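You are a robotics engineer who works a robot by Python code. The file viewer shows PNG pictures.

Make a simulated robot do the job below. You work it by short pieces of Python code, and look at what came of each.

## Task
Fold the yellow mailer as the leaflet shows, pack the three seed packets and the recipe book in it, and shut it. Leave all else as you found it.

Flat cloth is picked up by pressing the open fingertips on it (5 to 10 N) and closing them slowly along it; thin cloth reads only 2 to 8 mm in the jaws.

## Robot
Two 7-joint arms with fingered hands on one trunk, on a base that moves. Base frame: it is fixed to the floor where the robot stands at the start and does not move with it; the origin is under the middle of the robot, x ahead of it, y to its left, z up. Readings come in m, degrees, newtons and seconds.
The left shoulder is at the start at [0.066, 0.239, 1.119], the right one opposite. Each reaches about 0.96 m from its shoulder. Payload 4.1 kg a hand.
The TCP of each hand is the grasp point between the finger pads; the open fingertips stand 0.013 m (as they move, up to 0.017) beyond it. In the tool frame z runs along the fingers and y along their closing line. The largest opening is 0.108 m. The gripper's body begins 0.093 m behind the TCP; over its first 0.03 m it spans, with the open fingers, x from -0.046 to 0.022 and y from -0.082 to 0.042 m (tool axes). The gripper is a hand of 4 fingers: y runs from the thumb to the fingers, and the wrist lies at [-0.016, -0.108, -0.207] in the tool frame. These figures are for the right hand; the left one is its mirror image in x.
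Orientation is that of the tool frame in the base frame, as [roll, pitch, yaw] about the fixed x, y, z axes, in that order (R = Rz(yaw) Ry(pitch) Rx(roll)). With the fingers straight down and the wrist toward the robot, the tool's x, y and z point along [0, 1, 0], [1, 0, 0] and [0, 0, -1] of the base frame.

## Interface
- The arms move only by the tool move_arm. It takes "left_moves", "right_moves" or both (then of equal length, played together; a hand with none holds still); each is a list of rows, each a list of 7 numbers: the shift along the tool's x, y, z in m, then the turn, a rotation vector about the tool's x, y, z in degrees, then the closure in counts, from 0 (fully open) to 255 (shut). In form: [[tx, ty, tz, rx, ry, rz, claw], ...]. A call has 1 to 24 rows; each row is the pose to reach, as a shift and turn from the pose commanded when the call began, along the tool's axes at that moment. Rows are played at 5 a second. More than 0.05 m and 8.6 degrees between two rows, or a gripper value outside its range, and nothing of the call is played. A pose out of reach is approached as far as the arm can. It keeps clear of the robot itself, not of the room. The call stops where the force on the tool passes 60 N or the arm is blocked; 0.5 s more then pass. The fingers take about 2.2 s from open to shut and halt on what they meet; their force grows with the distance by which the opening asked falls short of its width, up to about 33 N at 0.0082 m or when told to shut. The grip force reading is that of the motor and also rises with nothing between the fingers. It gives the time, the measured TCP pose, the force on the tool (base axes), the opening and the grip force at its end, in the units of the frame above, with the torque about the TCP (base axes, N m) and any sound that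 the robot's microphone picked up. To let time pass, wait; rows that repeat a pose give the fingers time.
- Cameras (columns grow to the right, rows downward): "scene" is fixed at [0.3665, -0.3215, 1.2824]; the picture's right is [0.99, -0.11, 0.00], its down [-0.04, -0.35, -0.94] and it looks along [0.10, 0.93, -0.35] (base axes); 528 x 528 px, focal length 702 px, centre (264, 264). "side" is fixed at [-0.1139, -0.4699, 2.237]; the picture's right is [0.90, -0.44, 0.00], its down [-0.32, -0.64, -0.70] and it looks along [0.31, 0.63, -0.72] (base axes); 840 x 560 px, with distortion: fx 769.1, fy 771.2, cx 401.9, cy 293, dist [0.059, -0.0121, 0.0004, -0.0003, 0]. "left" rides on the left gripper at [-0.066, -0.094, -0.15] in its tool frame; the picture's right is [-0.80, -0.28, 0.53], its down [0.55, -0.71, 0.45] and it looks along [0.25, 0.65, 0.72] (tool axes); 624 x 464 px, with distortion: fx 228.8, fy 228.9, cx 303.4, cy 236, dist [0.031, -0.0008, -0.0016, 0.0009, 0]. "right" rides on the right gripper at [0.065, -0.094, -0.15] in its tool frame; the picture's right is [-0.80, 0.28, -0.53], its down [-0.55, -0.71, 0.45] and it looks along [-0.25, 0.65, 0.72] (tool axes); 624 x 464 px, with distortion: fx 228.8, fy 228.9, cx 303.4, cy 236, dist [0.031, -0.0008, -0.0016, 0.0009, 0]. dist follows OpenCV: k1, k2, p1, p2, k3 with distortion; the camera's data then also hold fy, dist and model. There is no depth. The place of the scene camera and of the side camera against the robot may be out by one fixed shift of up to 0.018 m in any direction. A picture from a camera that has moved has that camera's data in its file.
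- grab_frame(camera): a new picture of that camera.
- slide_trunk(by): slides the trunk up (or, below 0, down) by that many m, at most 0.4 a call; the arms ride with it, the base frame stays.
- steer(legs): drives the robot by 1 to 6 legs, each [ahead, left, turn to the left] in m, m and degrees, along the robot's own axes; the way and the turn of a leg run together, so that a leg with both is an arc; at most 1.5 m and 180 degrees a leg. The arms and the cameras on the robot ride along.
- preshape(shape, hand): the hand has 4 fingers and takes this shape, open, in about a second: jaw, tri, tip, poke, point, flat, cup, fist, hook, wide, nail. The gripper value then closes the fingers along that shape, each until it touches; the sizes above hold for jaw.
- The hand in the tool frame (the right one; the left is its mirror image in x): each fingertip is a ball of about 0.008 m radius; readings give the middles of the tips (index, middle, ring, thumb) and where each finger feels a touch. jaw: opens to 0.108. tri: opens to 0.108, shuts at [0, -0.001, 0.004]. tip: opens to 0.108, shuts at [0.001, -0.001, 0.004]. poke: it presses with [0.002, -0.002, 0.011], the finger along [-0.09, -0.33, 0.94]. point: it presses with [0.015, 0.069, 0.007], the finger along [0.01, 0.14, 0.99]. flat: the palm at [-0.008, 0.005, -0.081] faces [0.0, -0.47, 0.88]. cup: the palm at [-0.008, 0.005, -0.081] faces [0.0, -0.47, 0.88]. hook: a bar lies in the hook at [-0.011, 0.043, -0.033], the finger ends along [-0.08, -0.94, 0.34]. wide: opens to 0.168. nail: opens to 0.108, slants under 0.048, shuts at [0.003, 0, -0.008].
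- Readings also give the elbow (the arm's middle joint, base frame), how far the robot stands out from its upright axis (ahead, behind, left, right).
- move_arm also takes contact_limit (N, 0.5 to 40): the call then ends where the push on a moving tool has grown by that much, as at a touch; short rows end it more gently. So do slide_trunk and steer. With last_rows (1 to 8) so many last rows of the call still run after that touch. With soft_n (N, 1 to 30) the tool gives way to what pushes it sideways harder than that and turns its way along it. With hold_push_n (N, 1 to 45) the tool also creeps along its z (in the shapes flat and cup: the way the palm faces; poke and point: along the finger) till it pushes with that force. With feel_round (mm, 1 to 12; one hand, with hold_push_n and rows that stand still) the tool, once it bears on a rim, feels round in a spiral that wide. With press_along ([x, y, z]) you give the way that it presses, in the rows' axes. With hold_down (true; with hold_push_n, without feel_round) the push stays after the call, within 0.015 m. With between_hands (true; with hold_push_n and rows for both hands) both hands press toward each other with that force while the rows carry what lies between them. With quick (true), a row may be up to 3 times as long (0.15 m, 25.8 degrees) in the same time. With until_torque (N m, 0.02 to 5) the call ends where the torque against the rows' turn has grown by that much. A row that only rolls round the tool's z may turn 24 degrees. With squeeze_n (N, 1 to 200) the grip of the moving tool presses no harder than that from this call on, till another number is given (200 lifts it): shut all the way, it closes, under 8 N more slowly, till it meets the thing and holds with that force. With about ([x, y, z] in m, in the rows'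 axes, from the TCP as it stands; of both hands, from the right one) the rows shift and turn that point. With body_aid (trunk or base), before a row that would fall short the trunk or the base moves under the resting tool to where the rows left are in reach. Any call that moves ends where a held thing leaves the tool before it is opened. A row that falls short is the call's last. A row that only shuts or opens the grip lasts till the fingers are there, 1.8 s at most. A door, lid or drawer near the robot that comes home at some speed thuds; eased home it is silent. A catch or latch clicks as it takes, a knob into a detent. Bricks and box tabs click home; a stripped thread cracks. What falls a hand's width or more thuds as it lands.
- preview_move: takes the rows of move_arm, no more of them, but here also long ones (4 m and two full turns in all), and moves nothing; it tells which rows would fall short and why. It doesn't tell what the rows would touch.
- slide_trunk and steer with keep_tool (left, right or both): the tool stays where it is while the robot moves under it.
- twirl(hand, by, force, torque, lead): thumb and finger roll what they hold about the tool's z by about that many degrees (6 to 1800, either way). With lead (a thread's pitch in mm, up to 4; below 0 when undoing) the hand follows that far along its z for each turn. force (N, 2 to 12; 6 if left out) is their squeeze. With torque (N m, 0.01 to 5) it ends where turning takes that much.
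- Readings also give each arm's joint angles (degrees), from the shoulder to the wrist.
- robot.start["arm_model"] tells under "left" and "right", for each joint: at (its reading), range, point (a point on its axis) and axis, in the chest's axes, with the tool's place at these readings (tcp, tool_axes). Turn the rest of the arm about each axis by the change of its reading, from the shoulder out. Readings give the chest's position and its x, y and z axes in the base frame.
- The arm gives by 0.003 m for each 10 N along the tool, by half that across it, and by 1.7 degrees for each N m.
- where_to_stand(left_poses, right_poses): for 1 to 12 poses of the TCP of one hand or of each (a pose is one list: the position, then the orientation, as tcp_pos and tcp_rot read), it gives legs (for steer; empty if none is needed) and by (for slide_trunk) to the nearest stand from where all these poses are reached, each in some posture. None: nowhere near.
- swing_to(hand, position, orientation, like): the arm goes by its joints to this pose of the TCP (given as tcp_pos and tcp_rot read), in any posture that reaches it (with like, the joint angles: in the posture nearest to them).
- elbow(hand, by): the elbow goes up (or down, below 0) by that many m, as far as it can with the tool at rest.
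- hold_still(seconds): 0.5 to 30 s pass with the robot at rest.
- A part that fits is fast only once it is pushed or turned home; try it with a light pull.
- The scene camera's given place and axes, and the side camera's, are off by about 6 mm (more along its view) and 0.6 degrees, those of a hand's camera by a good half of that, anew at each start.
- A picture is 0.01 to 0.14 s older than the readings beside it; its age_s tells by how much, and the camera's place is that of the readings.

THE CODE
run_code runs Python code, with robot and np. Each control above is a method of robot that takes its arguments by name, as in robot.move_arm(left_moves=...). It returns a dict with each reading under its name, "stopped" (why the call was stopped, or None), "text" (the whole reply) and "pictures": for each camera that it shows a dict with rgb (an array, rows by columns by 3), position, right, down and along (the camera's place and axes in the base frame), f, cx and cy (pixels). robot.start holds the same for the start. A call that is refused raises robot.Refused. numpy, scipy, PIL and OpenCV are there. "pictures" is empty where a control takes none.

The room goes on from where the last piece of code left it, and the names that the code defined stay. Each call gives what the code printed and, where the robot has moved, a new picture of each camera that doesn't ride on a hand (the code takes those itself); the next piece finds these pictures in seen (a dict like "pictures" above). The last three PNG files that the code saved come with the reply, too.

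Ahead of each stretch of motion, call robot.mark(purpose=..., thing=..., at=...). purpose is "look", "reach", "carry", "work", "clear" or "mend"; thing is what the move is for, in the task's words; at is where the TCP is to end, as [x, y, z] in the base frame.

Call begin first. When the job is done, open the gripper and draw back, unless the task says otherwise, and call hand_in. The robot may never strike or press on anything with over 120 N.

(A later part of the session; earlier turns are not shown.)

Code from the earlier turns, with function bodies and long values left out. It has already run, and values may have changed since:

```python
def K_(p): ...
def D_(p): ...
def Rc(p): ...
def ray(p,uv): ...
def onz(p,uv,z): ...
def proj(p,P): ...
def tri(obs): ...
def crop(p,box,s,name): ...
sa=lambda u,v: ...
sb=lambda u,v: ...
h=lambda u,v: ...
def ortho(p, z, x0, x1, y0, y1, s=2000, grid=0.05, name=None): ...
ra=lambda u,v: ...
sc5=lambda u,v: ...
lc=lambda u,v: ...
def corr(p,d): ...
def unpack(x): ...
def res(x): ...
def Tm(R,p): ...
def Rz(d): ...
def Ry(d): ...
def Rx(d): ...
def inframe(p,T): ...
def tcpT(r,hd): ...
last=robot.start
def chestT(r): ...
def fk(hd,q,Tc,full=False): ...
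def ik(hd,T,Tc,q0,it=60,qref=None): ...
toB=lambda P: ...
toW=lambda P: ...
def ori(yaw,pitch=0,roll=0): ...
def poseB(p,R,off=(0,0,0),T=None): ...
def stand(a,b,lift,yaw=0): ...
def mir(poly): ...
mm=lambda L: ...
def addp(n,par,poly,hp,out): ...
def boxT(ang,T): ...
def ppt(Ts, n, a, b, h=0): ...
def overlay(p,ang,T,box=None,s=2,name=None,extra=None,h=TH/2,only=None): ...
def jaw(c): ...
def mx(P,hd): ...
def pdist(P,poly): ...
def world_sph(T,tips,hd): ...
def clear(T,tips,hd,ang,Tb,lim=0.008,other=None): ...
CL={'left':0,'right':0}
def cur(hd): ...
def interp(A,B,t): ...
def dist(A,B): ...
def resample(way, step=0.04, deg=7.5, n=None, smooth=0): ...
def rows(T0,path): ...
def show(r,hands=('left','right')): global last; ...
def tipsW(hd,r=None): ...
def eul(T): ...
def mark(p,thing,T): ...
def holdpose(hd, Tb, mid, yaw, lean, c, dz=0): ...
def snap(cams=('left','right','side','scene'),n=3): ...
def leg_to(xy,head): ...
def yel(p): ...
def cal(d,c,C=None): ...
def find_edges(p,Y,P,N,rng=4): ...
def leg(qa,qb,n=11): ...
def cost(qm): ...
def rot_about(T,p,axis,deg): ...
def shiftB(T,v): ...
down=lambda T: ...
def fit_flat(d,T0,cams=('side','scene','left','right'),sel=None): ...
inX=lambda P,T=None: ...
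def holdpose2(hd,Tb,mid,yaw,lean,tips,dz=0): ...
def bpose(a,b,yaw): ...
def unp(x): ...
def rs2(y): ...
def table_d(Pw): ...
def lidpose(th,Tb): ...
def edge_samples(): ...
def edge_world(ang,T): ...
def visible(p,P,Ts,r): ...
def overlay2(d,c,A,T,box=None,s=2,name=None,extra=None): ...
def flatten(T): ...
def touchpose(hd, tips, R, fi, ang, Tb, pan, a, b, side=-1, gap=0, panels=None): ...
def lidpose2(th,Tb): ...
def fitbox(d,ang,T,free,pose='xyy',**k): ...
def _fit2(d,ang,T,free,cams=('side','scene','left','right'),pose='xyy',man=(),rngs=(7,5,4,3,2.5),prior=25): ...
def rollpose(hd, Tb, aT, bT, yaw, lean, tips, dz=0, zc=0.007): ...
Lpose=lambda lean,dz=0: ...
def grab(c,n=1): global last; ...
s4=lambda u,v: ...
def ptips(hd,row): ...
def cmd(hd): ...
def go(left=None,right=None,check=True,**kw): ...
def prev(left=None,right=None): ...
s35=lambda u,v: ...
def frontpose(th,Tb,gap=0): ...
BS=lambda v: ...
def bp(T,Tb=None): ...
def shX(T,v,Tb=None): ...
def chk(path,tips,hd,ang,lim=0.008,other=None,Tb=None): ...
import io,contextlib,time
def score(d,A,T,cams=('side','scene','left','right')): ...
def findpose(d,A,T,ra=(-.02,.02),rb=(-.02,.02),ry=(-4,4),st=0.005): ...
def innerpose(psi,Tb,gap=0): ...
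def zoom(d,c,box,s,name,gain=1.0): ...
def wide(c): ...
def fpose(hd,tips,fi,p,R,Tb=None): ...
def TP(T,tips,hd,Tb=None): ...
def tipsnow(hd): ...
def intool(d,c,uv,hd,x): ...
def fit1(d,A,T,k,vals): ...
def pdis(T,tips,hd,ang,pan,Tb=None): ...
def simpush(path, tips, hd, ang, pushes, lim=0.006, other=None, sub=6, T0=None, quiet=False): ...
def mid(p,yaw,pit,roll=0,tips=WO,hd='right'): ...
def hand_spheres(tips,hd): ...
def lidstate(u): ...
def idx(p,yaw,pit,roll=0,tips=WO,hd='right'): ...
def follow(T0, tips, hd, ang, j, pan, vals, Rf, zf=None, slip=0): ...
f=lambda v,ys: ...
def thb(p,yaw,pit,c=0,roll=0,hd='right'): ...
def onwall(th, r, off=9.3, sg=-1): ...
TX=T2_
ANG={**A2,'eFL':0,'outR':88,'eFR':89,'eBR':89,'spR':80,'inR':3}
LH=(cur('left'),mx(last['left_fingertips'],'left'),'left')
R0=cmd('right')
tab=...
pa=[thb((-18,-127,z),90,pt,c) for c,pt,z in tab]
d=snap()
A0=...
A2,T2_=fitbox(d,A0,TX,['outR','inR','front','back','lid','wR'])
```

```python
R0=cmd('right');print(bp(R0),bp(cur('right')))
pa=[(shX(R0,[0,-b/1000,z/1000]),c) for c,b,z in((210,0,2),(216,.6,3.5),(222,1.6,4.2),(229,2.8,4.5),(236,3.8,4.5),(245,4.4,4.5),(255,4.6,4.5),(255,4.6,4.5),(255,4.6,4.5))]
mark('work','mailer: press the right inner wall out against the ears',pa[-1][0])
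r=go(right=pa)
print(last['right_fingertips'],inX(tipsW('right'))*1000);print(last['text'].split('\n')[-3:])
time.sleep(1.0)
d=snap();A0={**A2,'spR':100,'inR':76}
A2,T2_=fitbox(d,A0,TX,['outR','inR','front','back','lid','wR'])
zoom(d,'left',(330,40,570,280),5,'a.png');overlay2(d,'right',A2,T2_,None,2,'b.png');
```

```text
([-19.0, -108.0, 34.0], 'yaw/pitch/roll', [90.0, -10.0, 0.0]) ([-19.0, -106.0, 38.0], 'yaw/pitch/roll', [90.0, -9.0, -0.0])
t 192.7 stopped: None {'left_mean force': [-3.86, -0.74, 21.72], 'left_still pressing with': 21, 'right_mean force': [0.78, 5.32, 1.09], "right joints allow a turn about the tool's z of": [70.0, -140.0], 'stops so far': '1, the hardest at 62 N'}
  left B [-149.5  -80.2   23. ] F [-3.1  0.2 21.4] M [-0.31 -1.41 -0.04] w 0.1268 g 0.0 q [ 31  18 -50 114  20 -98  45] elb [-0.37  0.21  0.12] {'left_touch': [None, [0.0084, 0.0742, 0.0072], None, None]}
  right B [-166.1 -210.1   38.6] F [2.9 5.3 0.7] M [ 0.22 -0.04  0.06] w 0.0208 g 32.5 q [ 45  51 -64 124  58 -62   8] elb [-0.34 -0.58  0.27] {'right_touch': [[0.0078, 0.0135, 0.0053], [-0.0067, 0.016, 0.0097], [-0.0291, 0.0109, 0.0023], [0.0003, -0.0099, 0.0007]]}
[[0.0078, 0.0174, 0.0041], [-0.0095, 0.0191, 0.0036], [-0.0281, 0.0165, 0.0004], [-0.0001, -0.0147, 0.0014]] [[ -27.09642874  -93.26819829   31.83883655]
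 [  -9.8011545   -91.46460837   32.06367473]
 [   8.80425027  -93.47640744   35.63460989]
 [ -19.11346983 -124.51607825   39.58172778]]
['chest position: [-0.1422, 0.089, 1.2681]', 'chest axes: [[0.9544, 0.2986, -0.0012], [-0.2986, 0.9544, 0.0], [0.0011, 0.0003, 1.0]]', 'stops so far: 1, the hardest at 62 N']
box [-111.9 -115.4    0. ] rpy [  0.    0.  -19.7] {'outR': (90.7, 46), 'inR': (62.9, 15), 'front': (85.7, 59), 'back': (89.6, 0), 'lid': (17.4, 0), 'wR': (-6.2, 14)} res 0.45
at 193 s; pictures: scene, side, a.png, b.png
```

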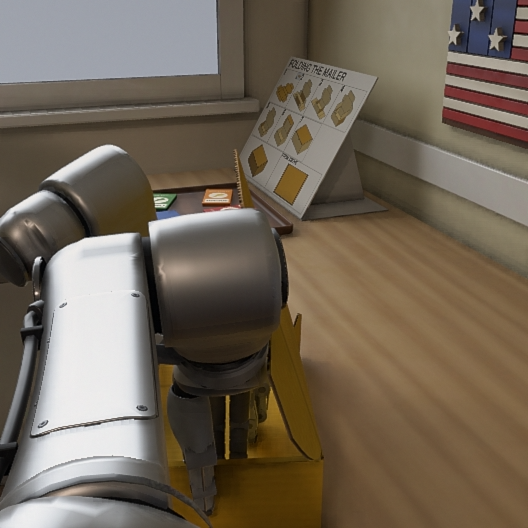

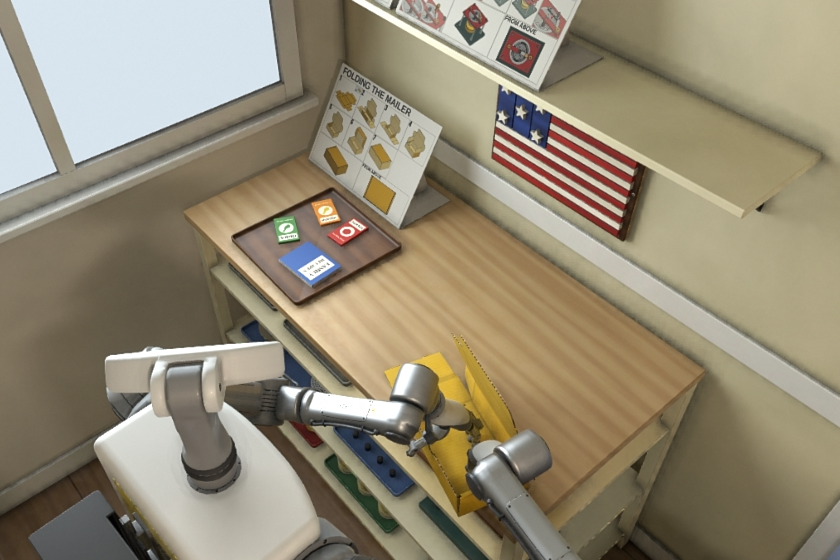

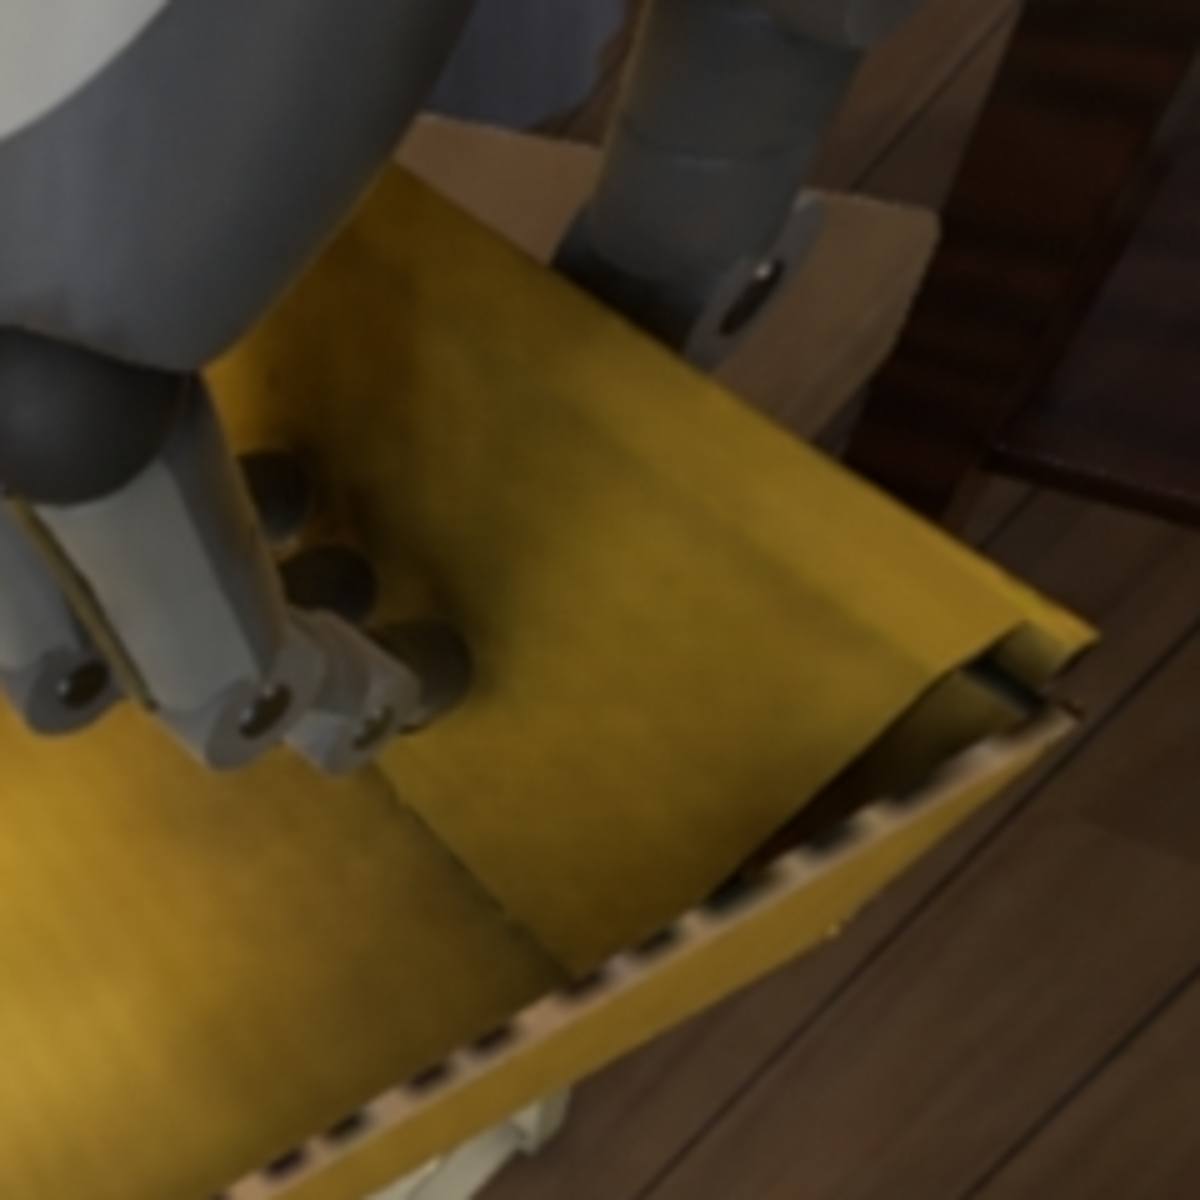

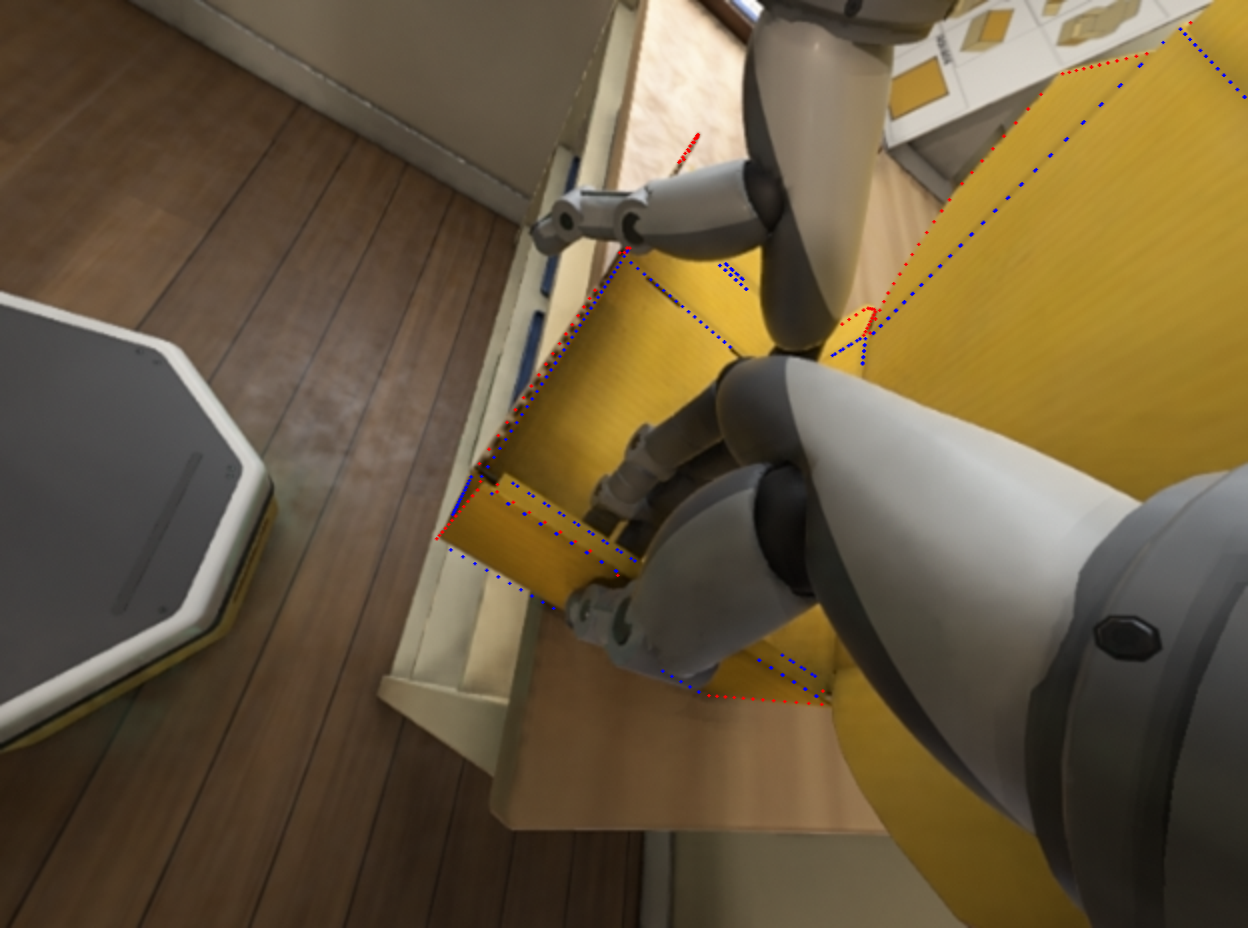

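```python
TX=T2_;ANG={**A2}
d=snap(('left','right','scene'),8)
def onpl(d,c,uv,axis,val,Tb=None):
    Tb=TX if Tb is None else Tb;p=cal(d,c);o=inX(p['position'],Tb)[0];v=np.ravel(ray(p,uv))@Tb[:3,:3];return ((o+v*(val/1000-o[axis])/v[axis])*1000).round(1)
for n,(u,v),ax,val in(('outer top front corner',(1097,637),0,-77.9),('spine outer',(1028,625),0,-73.8),('spine inner',(935,672),0,-73.8),('inner wall edge',(800,810),0,-72.5),('inner wall edge',(715,890),0,-72),('foot',(575,975),2,0),('foot',(385,768),2,0),('foot',(450,850),2,0)):
    print(n,onpl(d,'left',(330+u/5-.4,40+v/5-.4),ax,val))
zoom(d,'left',(480,140,560,210),14,'a.png',1.4);zoom(d,'left',(385,170,475,250),12,'b.png',2.0);zoom(d,'right',(205,215,335,315),9,'c.png',1.5)
```

```text
outer top front corner [ -77.9 -116.1   69.3]
spine outer [ -73.8 -114.6   68.2]
spine inner [ -73.8 -106.2   71.1]
inner wall edge [ -72.5 -101.2   47. ]
inner wall edge [-72. -95.  32.]
foot [-65.5 -84.5   0. ]
foot [-21.  -84.8   0. ]
foot [-39.  -83.6   0. ]
at 193 s; pictures: a.png, b.png, c.png
```

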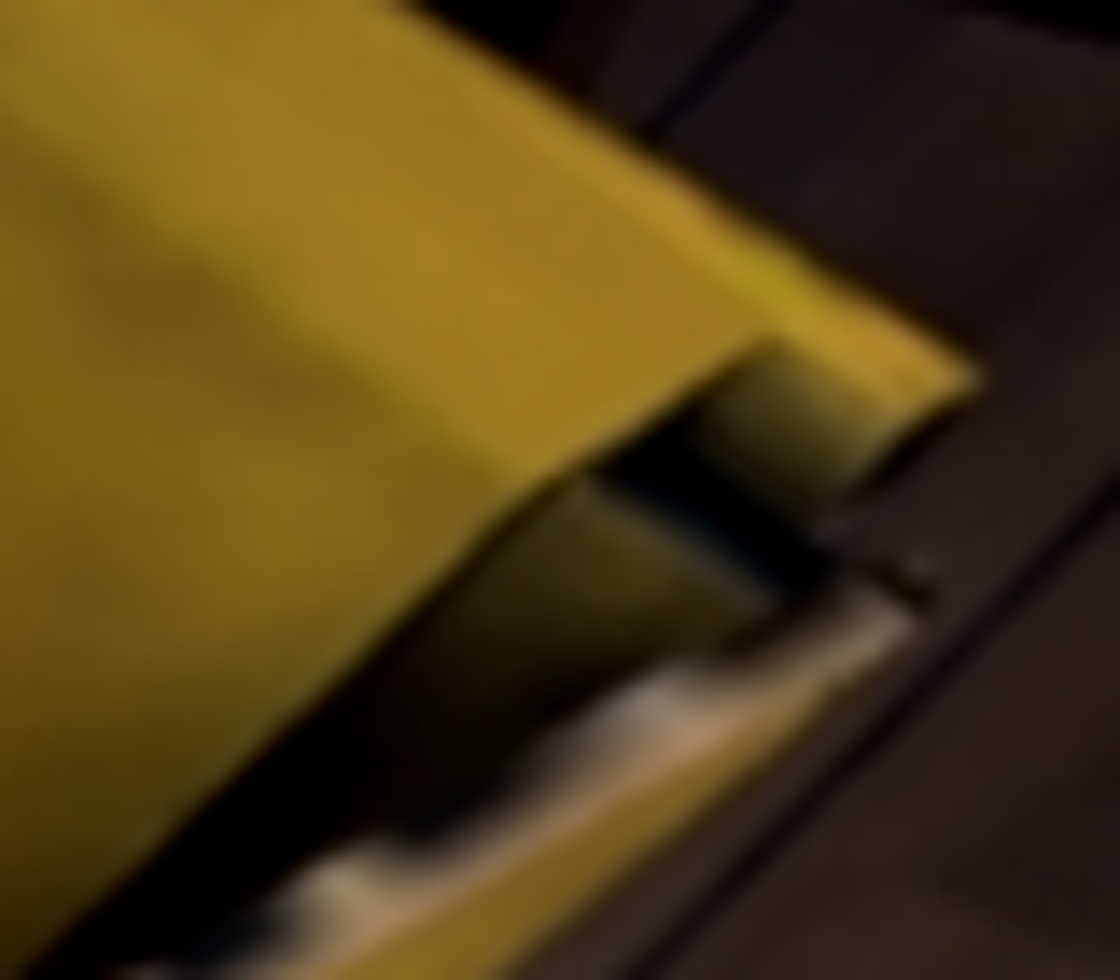

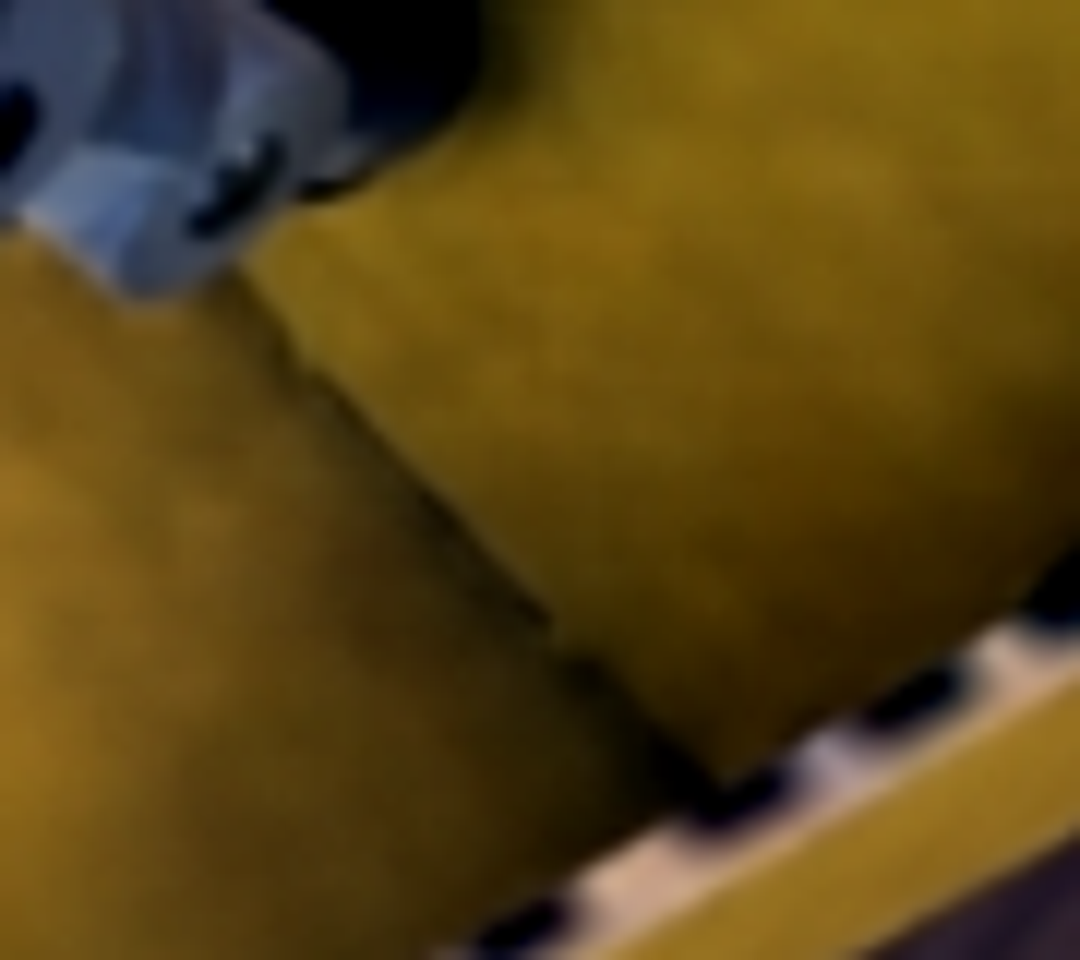

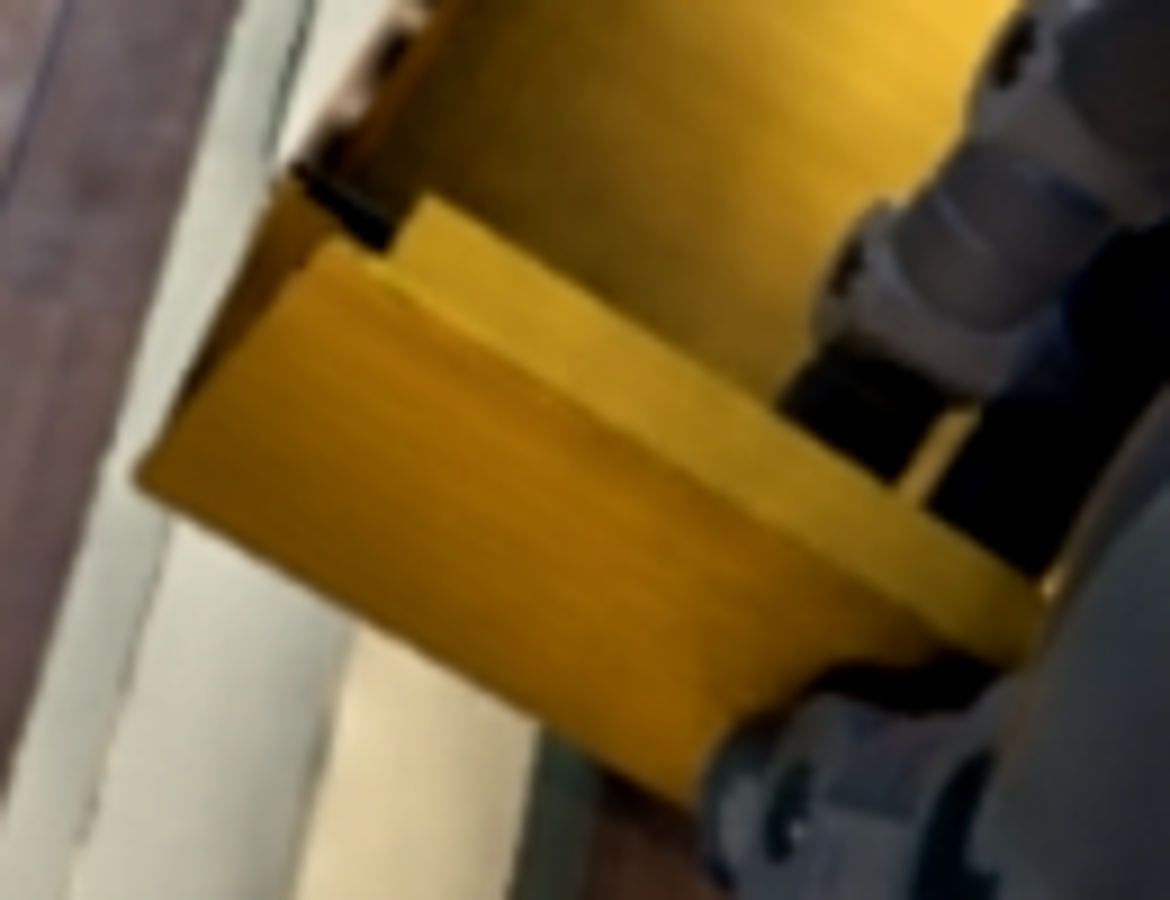

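```python
R0=cmd('right');th=R0[:3,:3]@np.array(last['right_fingertips'][3])+R0[:3,3];ax=TX[:3,:3]@np.array([1.,0,0])
pa=[(shX(rot_about(R0,th,ax,a),[0,b/1000,z/1000]),255) for a,b,z in((2,.5,-.3),(4.5,1,-.6),(7,1.2,-1),(9.5,1,-1.2),(12,.5,-1.4),(14,0,-1.5),(14,0,-1.5),(14,0,-1.5))]
print(bp(pa[-1][0]))
mark('work','mailer: press the right inner wall out against the ears',pa[-1][0])
r=go(right=pa)
print(last['right_fingertips'],inX(tipsW('right'))*1000);print(last['text'].split('\n')[-3:])
time.sleep(1.0)
d=snap();A2,T2_=fitbox(d,{**ANG,'spR':100,'inR':70},TX,['outR','inR','front','back','lid','wR'])
zoom(d,'left',(330,40,570,280),5,'a.png');overlay2(d,'right',A2,T2_,None,2,'b.png');
```

```text
([-19.0, -110.0, 41.0], 'yaw/pitch/roll', [90.0, 5.0, 0.0])
t 194.8 stopped: None {'left_mean force': [-4.85, -0.47, 20.44], 'left_still pressing with': 21, 'right_mean force': [0.46, 2.09, -0.29], "right joints allow a turn about the tool's z of": [90.0, -160.0], 'stops so far': '1, the hardest at 62 N'}
  left B [-149.4  -80.1   23.4] F [-3.9  0.3 21.3] M [-0.34 -1.37 -0.02] w 0.1267 g 0.0 q [ 31  18 -50 114  21 -98  45] elb [-0.37  0.21  0.12] {'left_touch': [None, [0.0086, 0.0739, 0.0068], None, None]}
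  right B [-165.9 -211.9   40.2] F [ 1.9  1.6 -0.6] M [-0.13  0.1   0.14] w 0.0209 g 33.3 q [ 37  55 -60 125  57 -48   2] elb [-0.38 -0.62  0.26] {'right_touch': [[0.0079, 0.0116, 0.0059], [-0.009, 0.0127, 0.0037], [-0.0267, 0.0104, 0.0017], [0.0005, -0.0083, 0.0002]]}
[[0.0078, 0.0174, 0.0041], [-0.0094, 0.0169, 0.0023], [-0.0264, 0.0158, 0.0003], [0.0007, -0.0133, 0.0012]] [[ -26.22783144  -91.34005955   37.48617833]
 [  -9.0285374   -91.99547565   39.24251377]
 [   7.97008626  -93.26424828   41.15222834]
 [ -19.16152835 -122.17980457   38.02235715]]
['chest position: [-0.1414, 0.0879, 1.2681]', 'chest axes: [[0.9544, 0.2986, -0.0012], [-0.2986, 0.9544, 0.0005], [0.0013, -0.0001, 1.0]]', 'stops so far: 1, the hardest at 62 N']
box [-111.6 -113.6    0. ] rpy [  0.    0.  -19.6] {'outR': (88.8, 49), 'inR': (64.0, 13), 'front': (86.3, 58), 'back': (88.3, 0), 'lid': (18.4, 0), 'wR': (-4.3, 13)} res 0.61
at 195 s; pictures: scene, side, a.png, b.png
```

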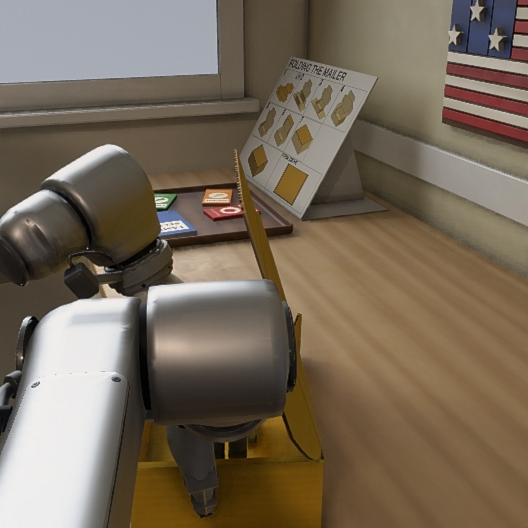

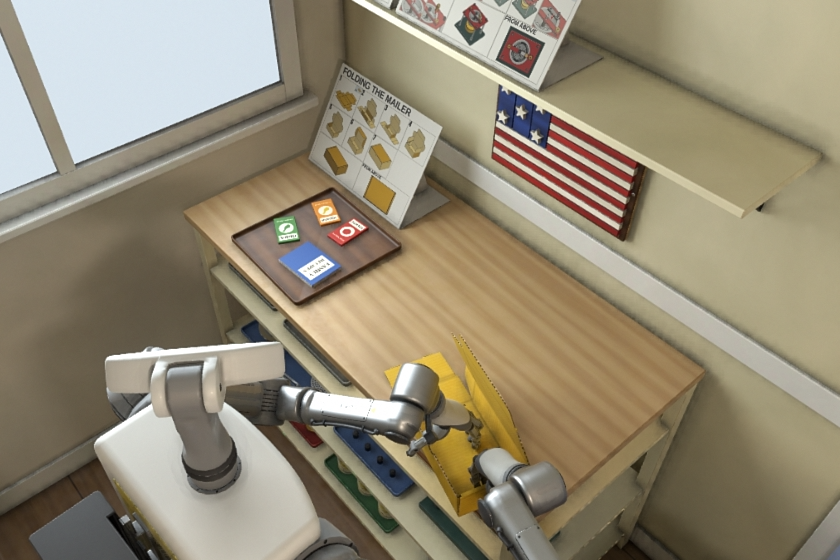

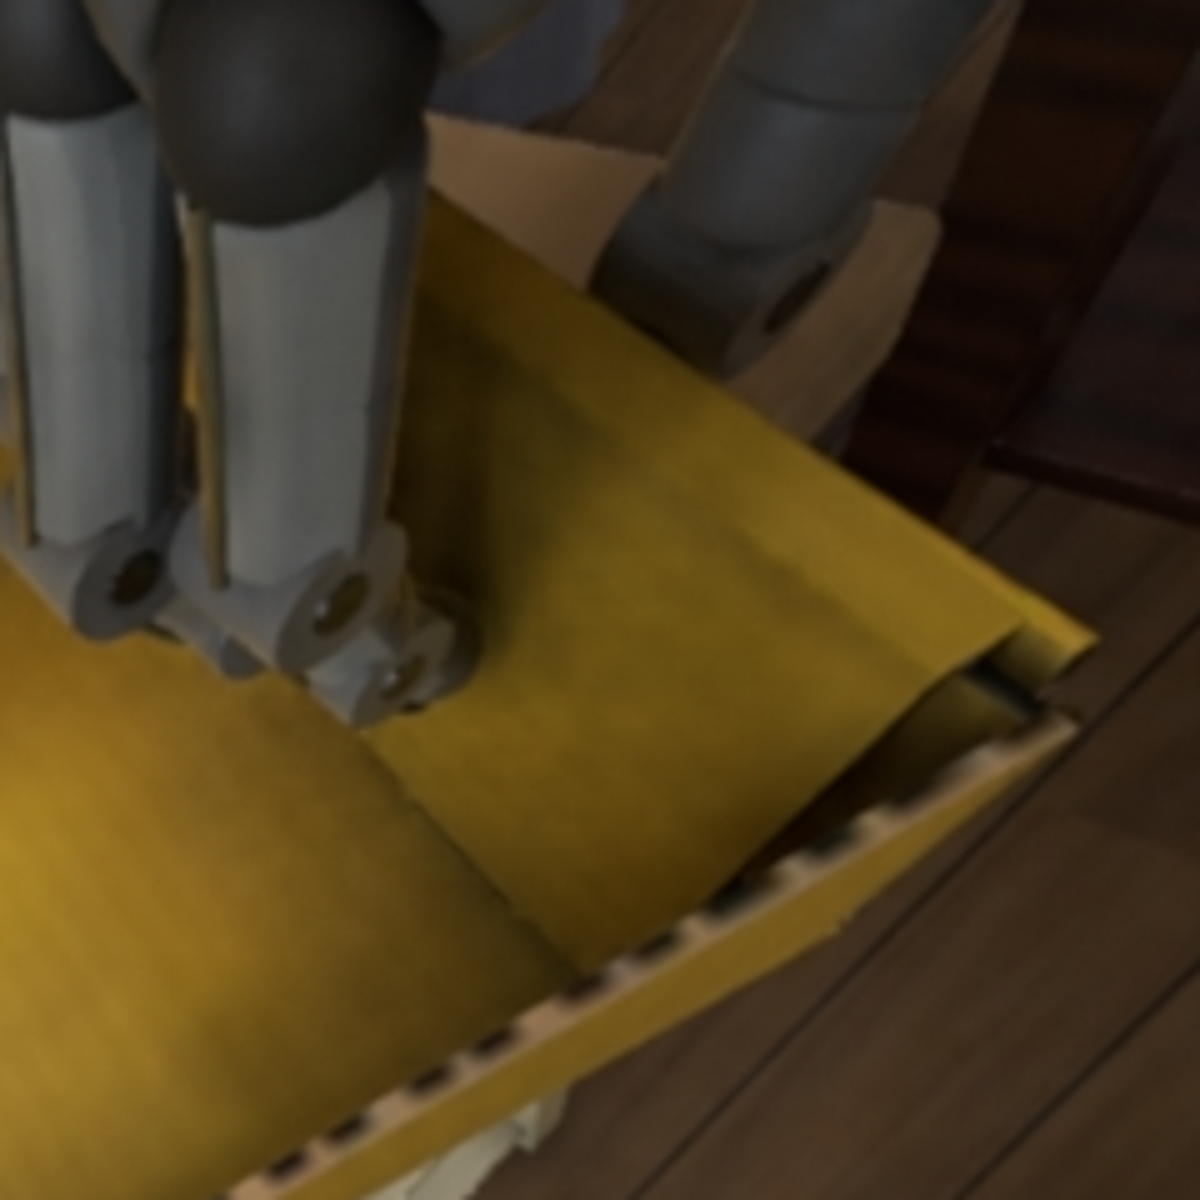

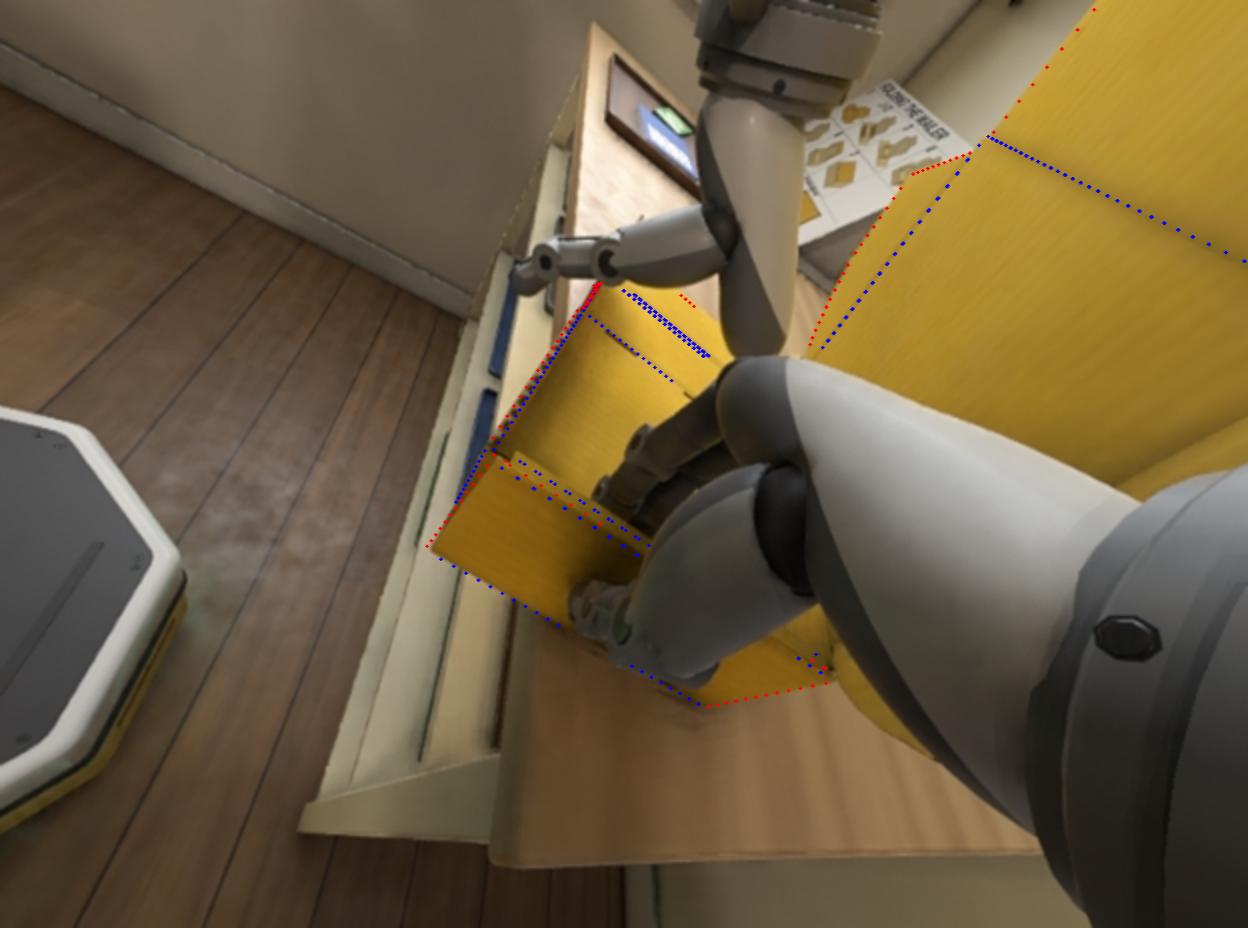

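```python
import inspect, time
d=snap()
from PIL import Image
ANG,TX=A2,T2_
for c in ['left','right','side']:
    overlay2(d,c,ANG,TX,s=2 if c!='side' else 2,name=f'o_{c}.png')
show(last)
```

```text
t 194.8 stopped: None {'left_mean force': [-4.85, -0.47, 20.44], 'left_still pressing with': 21, 'right_mean force': [0.46, 2.09, -0.29], "right joints allow a turn about the tool's z of": [90.0, -160.0], 'stops so far': '1, the hardest at 62 N'}
  left B [-149.4  -80.1   23.4] F [-3.9  0.3 21.3] M [-0.34 -1.37 -0.02] w 0.1267 g 0.0 q [ 31  18 -50 114  21 -98  45] elb [-0.37  0.21  0.12] {'left_touch': [None, [0.0086, 0.0739, 0.0068], None, None]}
  right B [-165.9 -211.9   40.2] F [ 1.9  1.6 -0.6] M [-0.13  0.1   0.14] w 0.0209 g 33.3 q [ 37  55 -60 125  57 -48   2] elb [-0.38 -0.62  0.26] {'right_touch': [[0.0079, 0.0116, 0.0059], [-0.009, 0.0127, 0.0037], [-0.0267, 0.0104, 0.0017], [0.0005, -0.0083, 0.0002]]}
at 195 s; pictures: o_left.png, o_right.png, o_side.png
```

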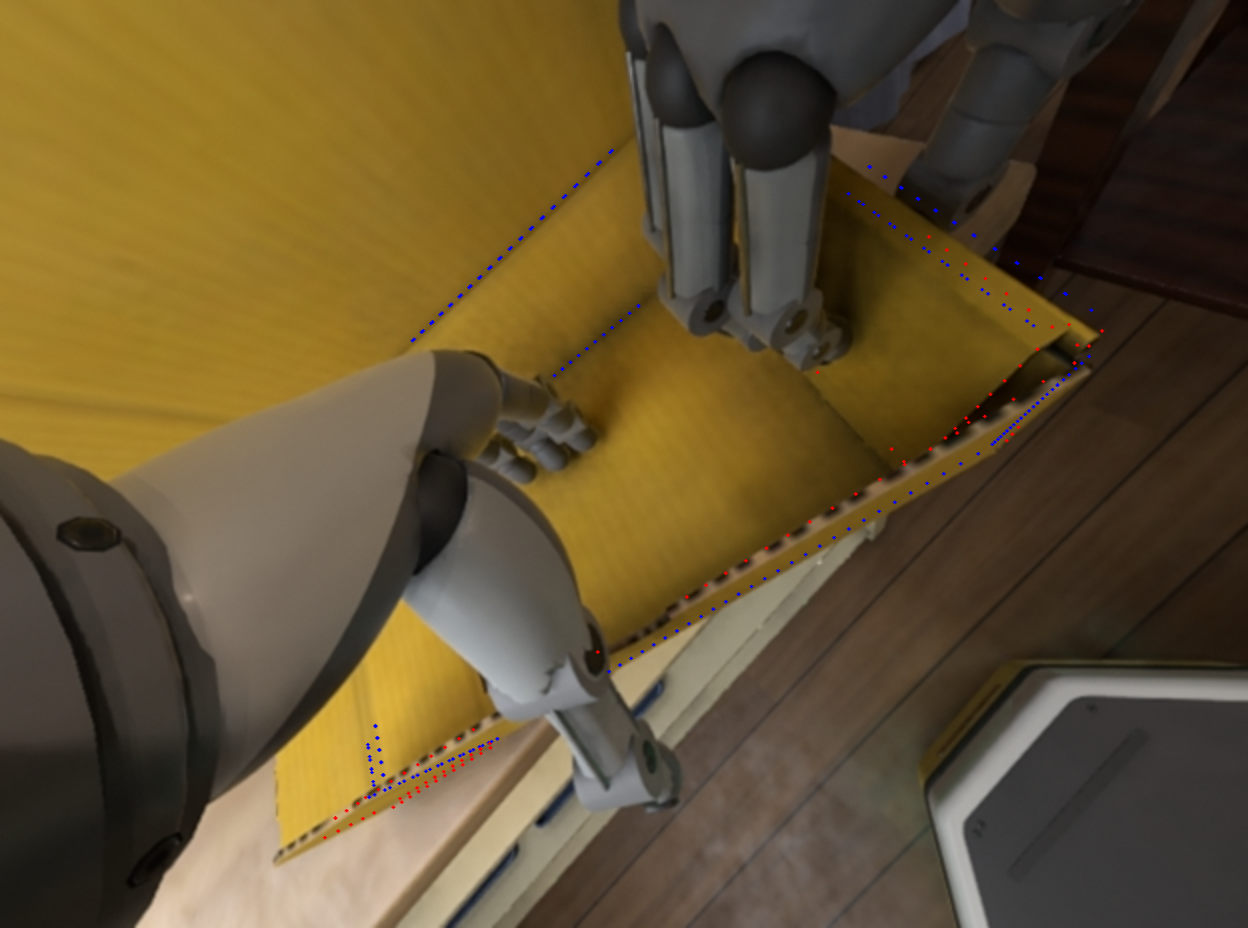

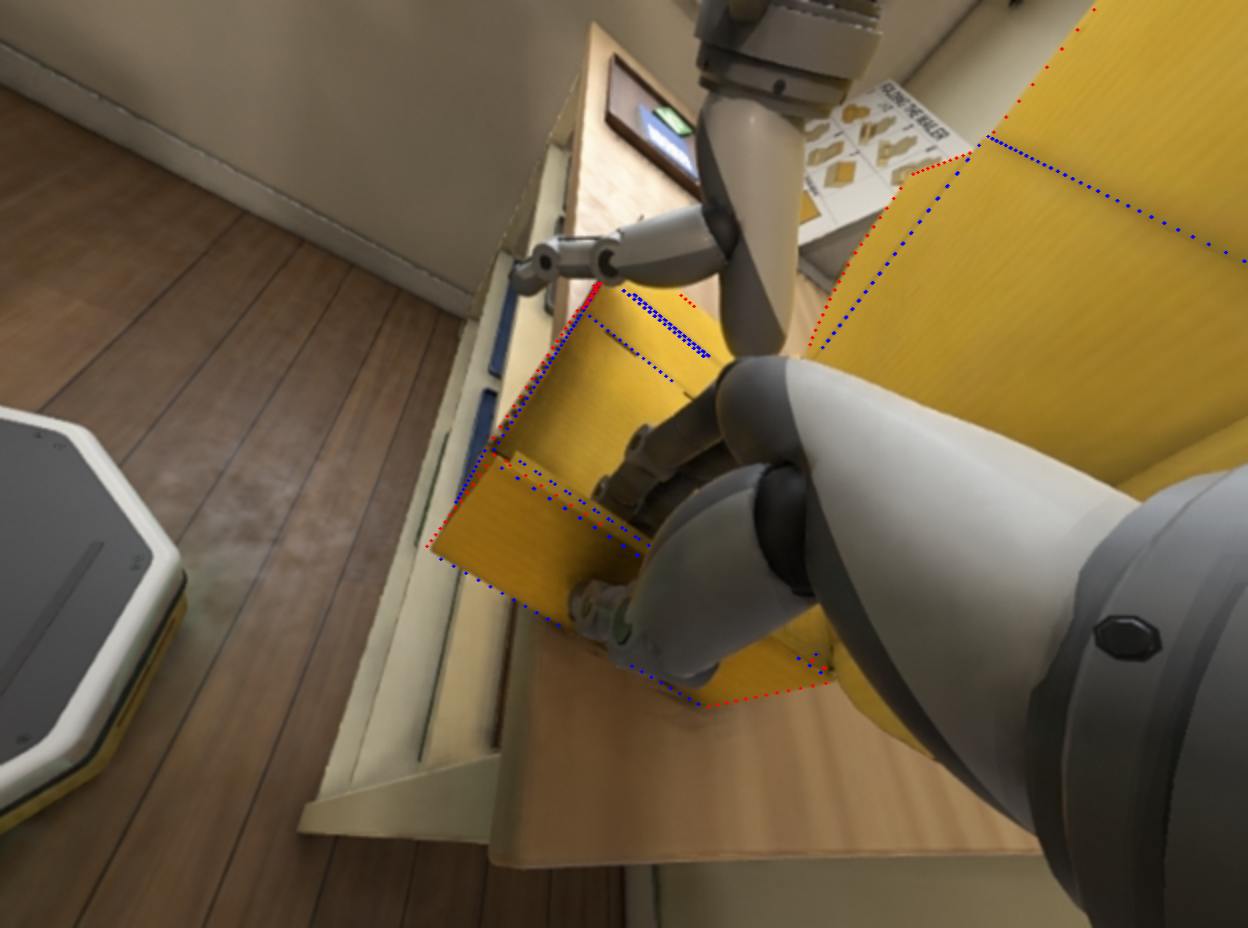

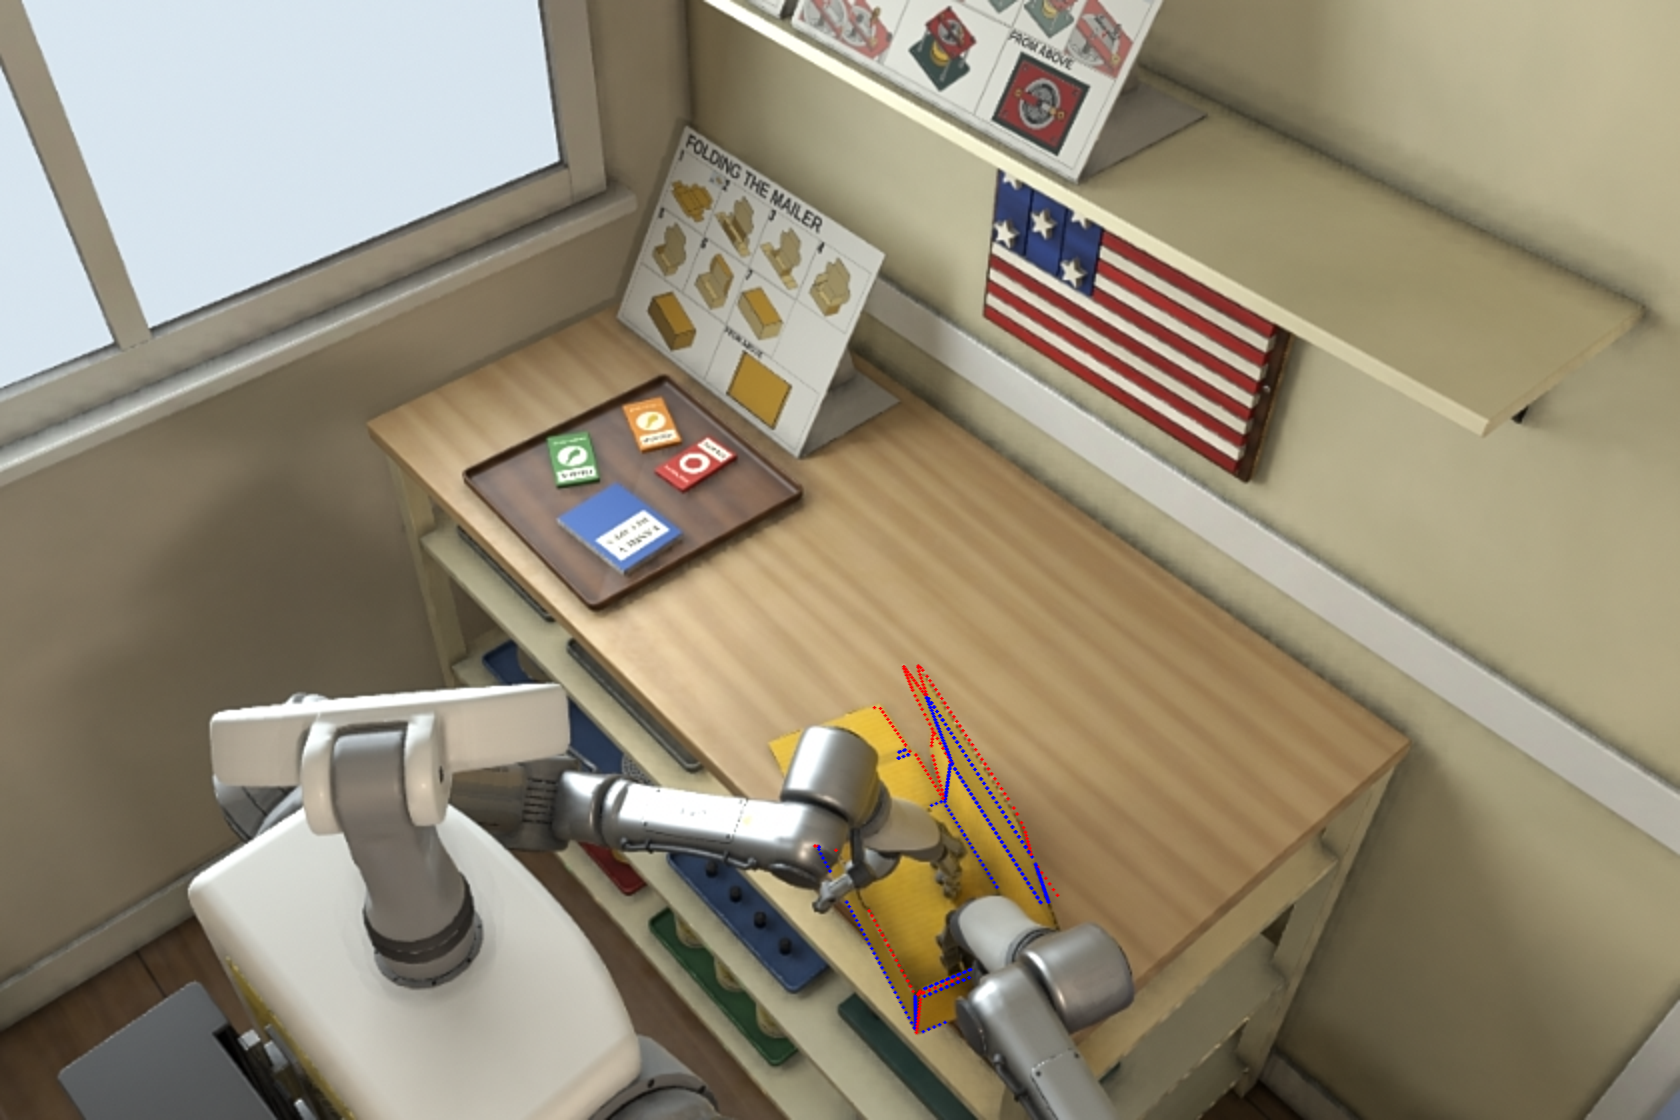

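```python
zoom(d,'left',(390,90,570,260),6,'z1.png',1.6)
zoom(d,'right',(190,190,430,370),5,'z2.png',1.6)
zoom(d,'scene',(0,0,528,528),2,'z3.png',1.0)
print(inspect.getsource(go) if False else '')
```

```text
at 195 s; pictures: z1.png, z2.png, z3.png
```

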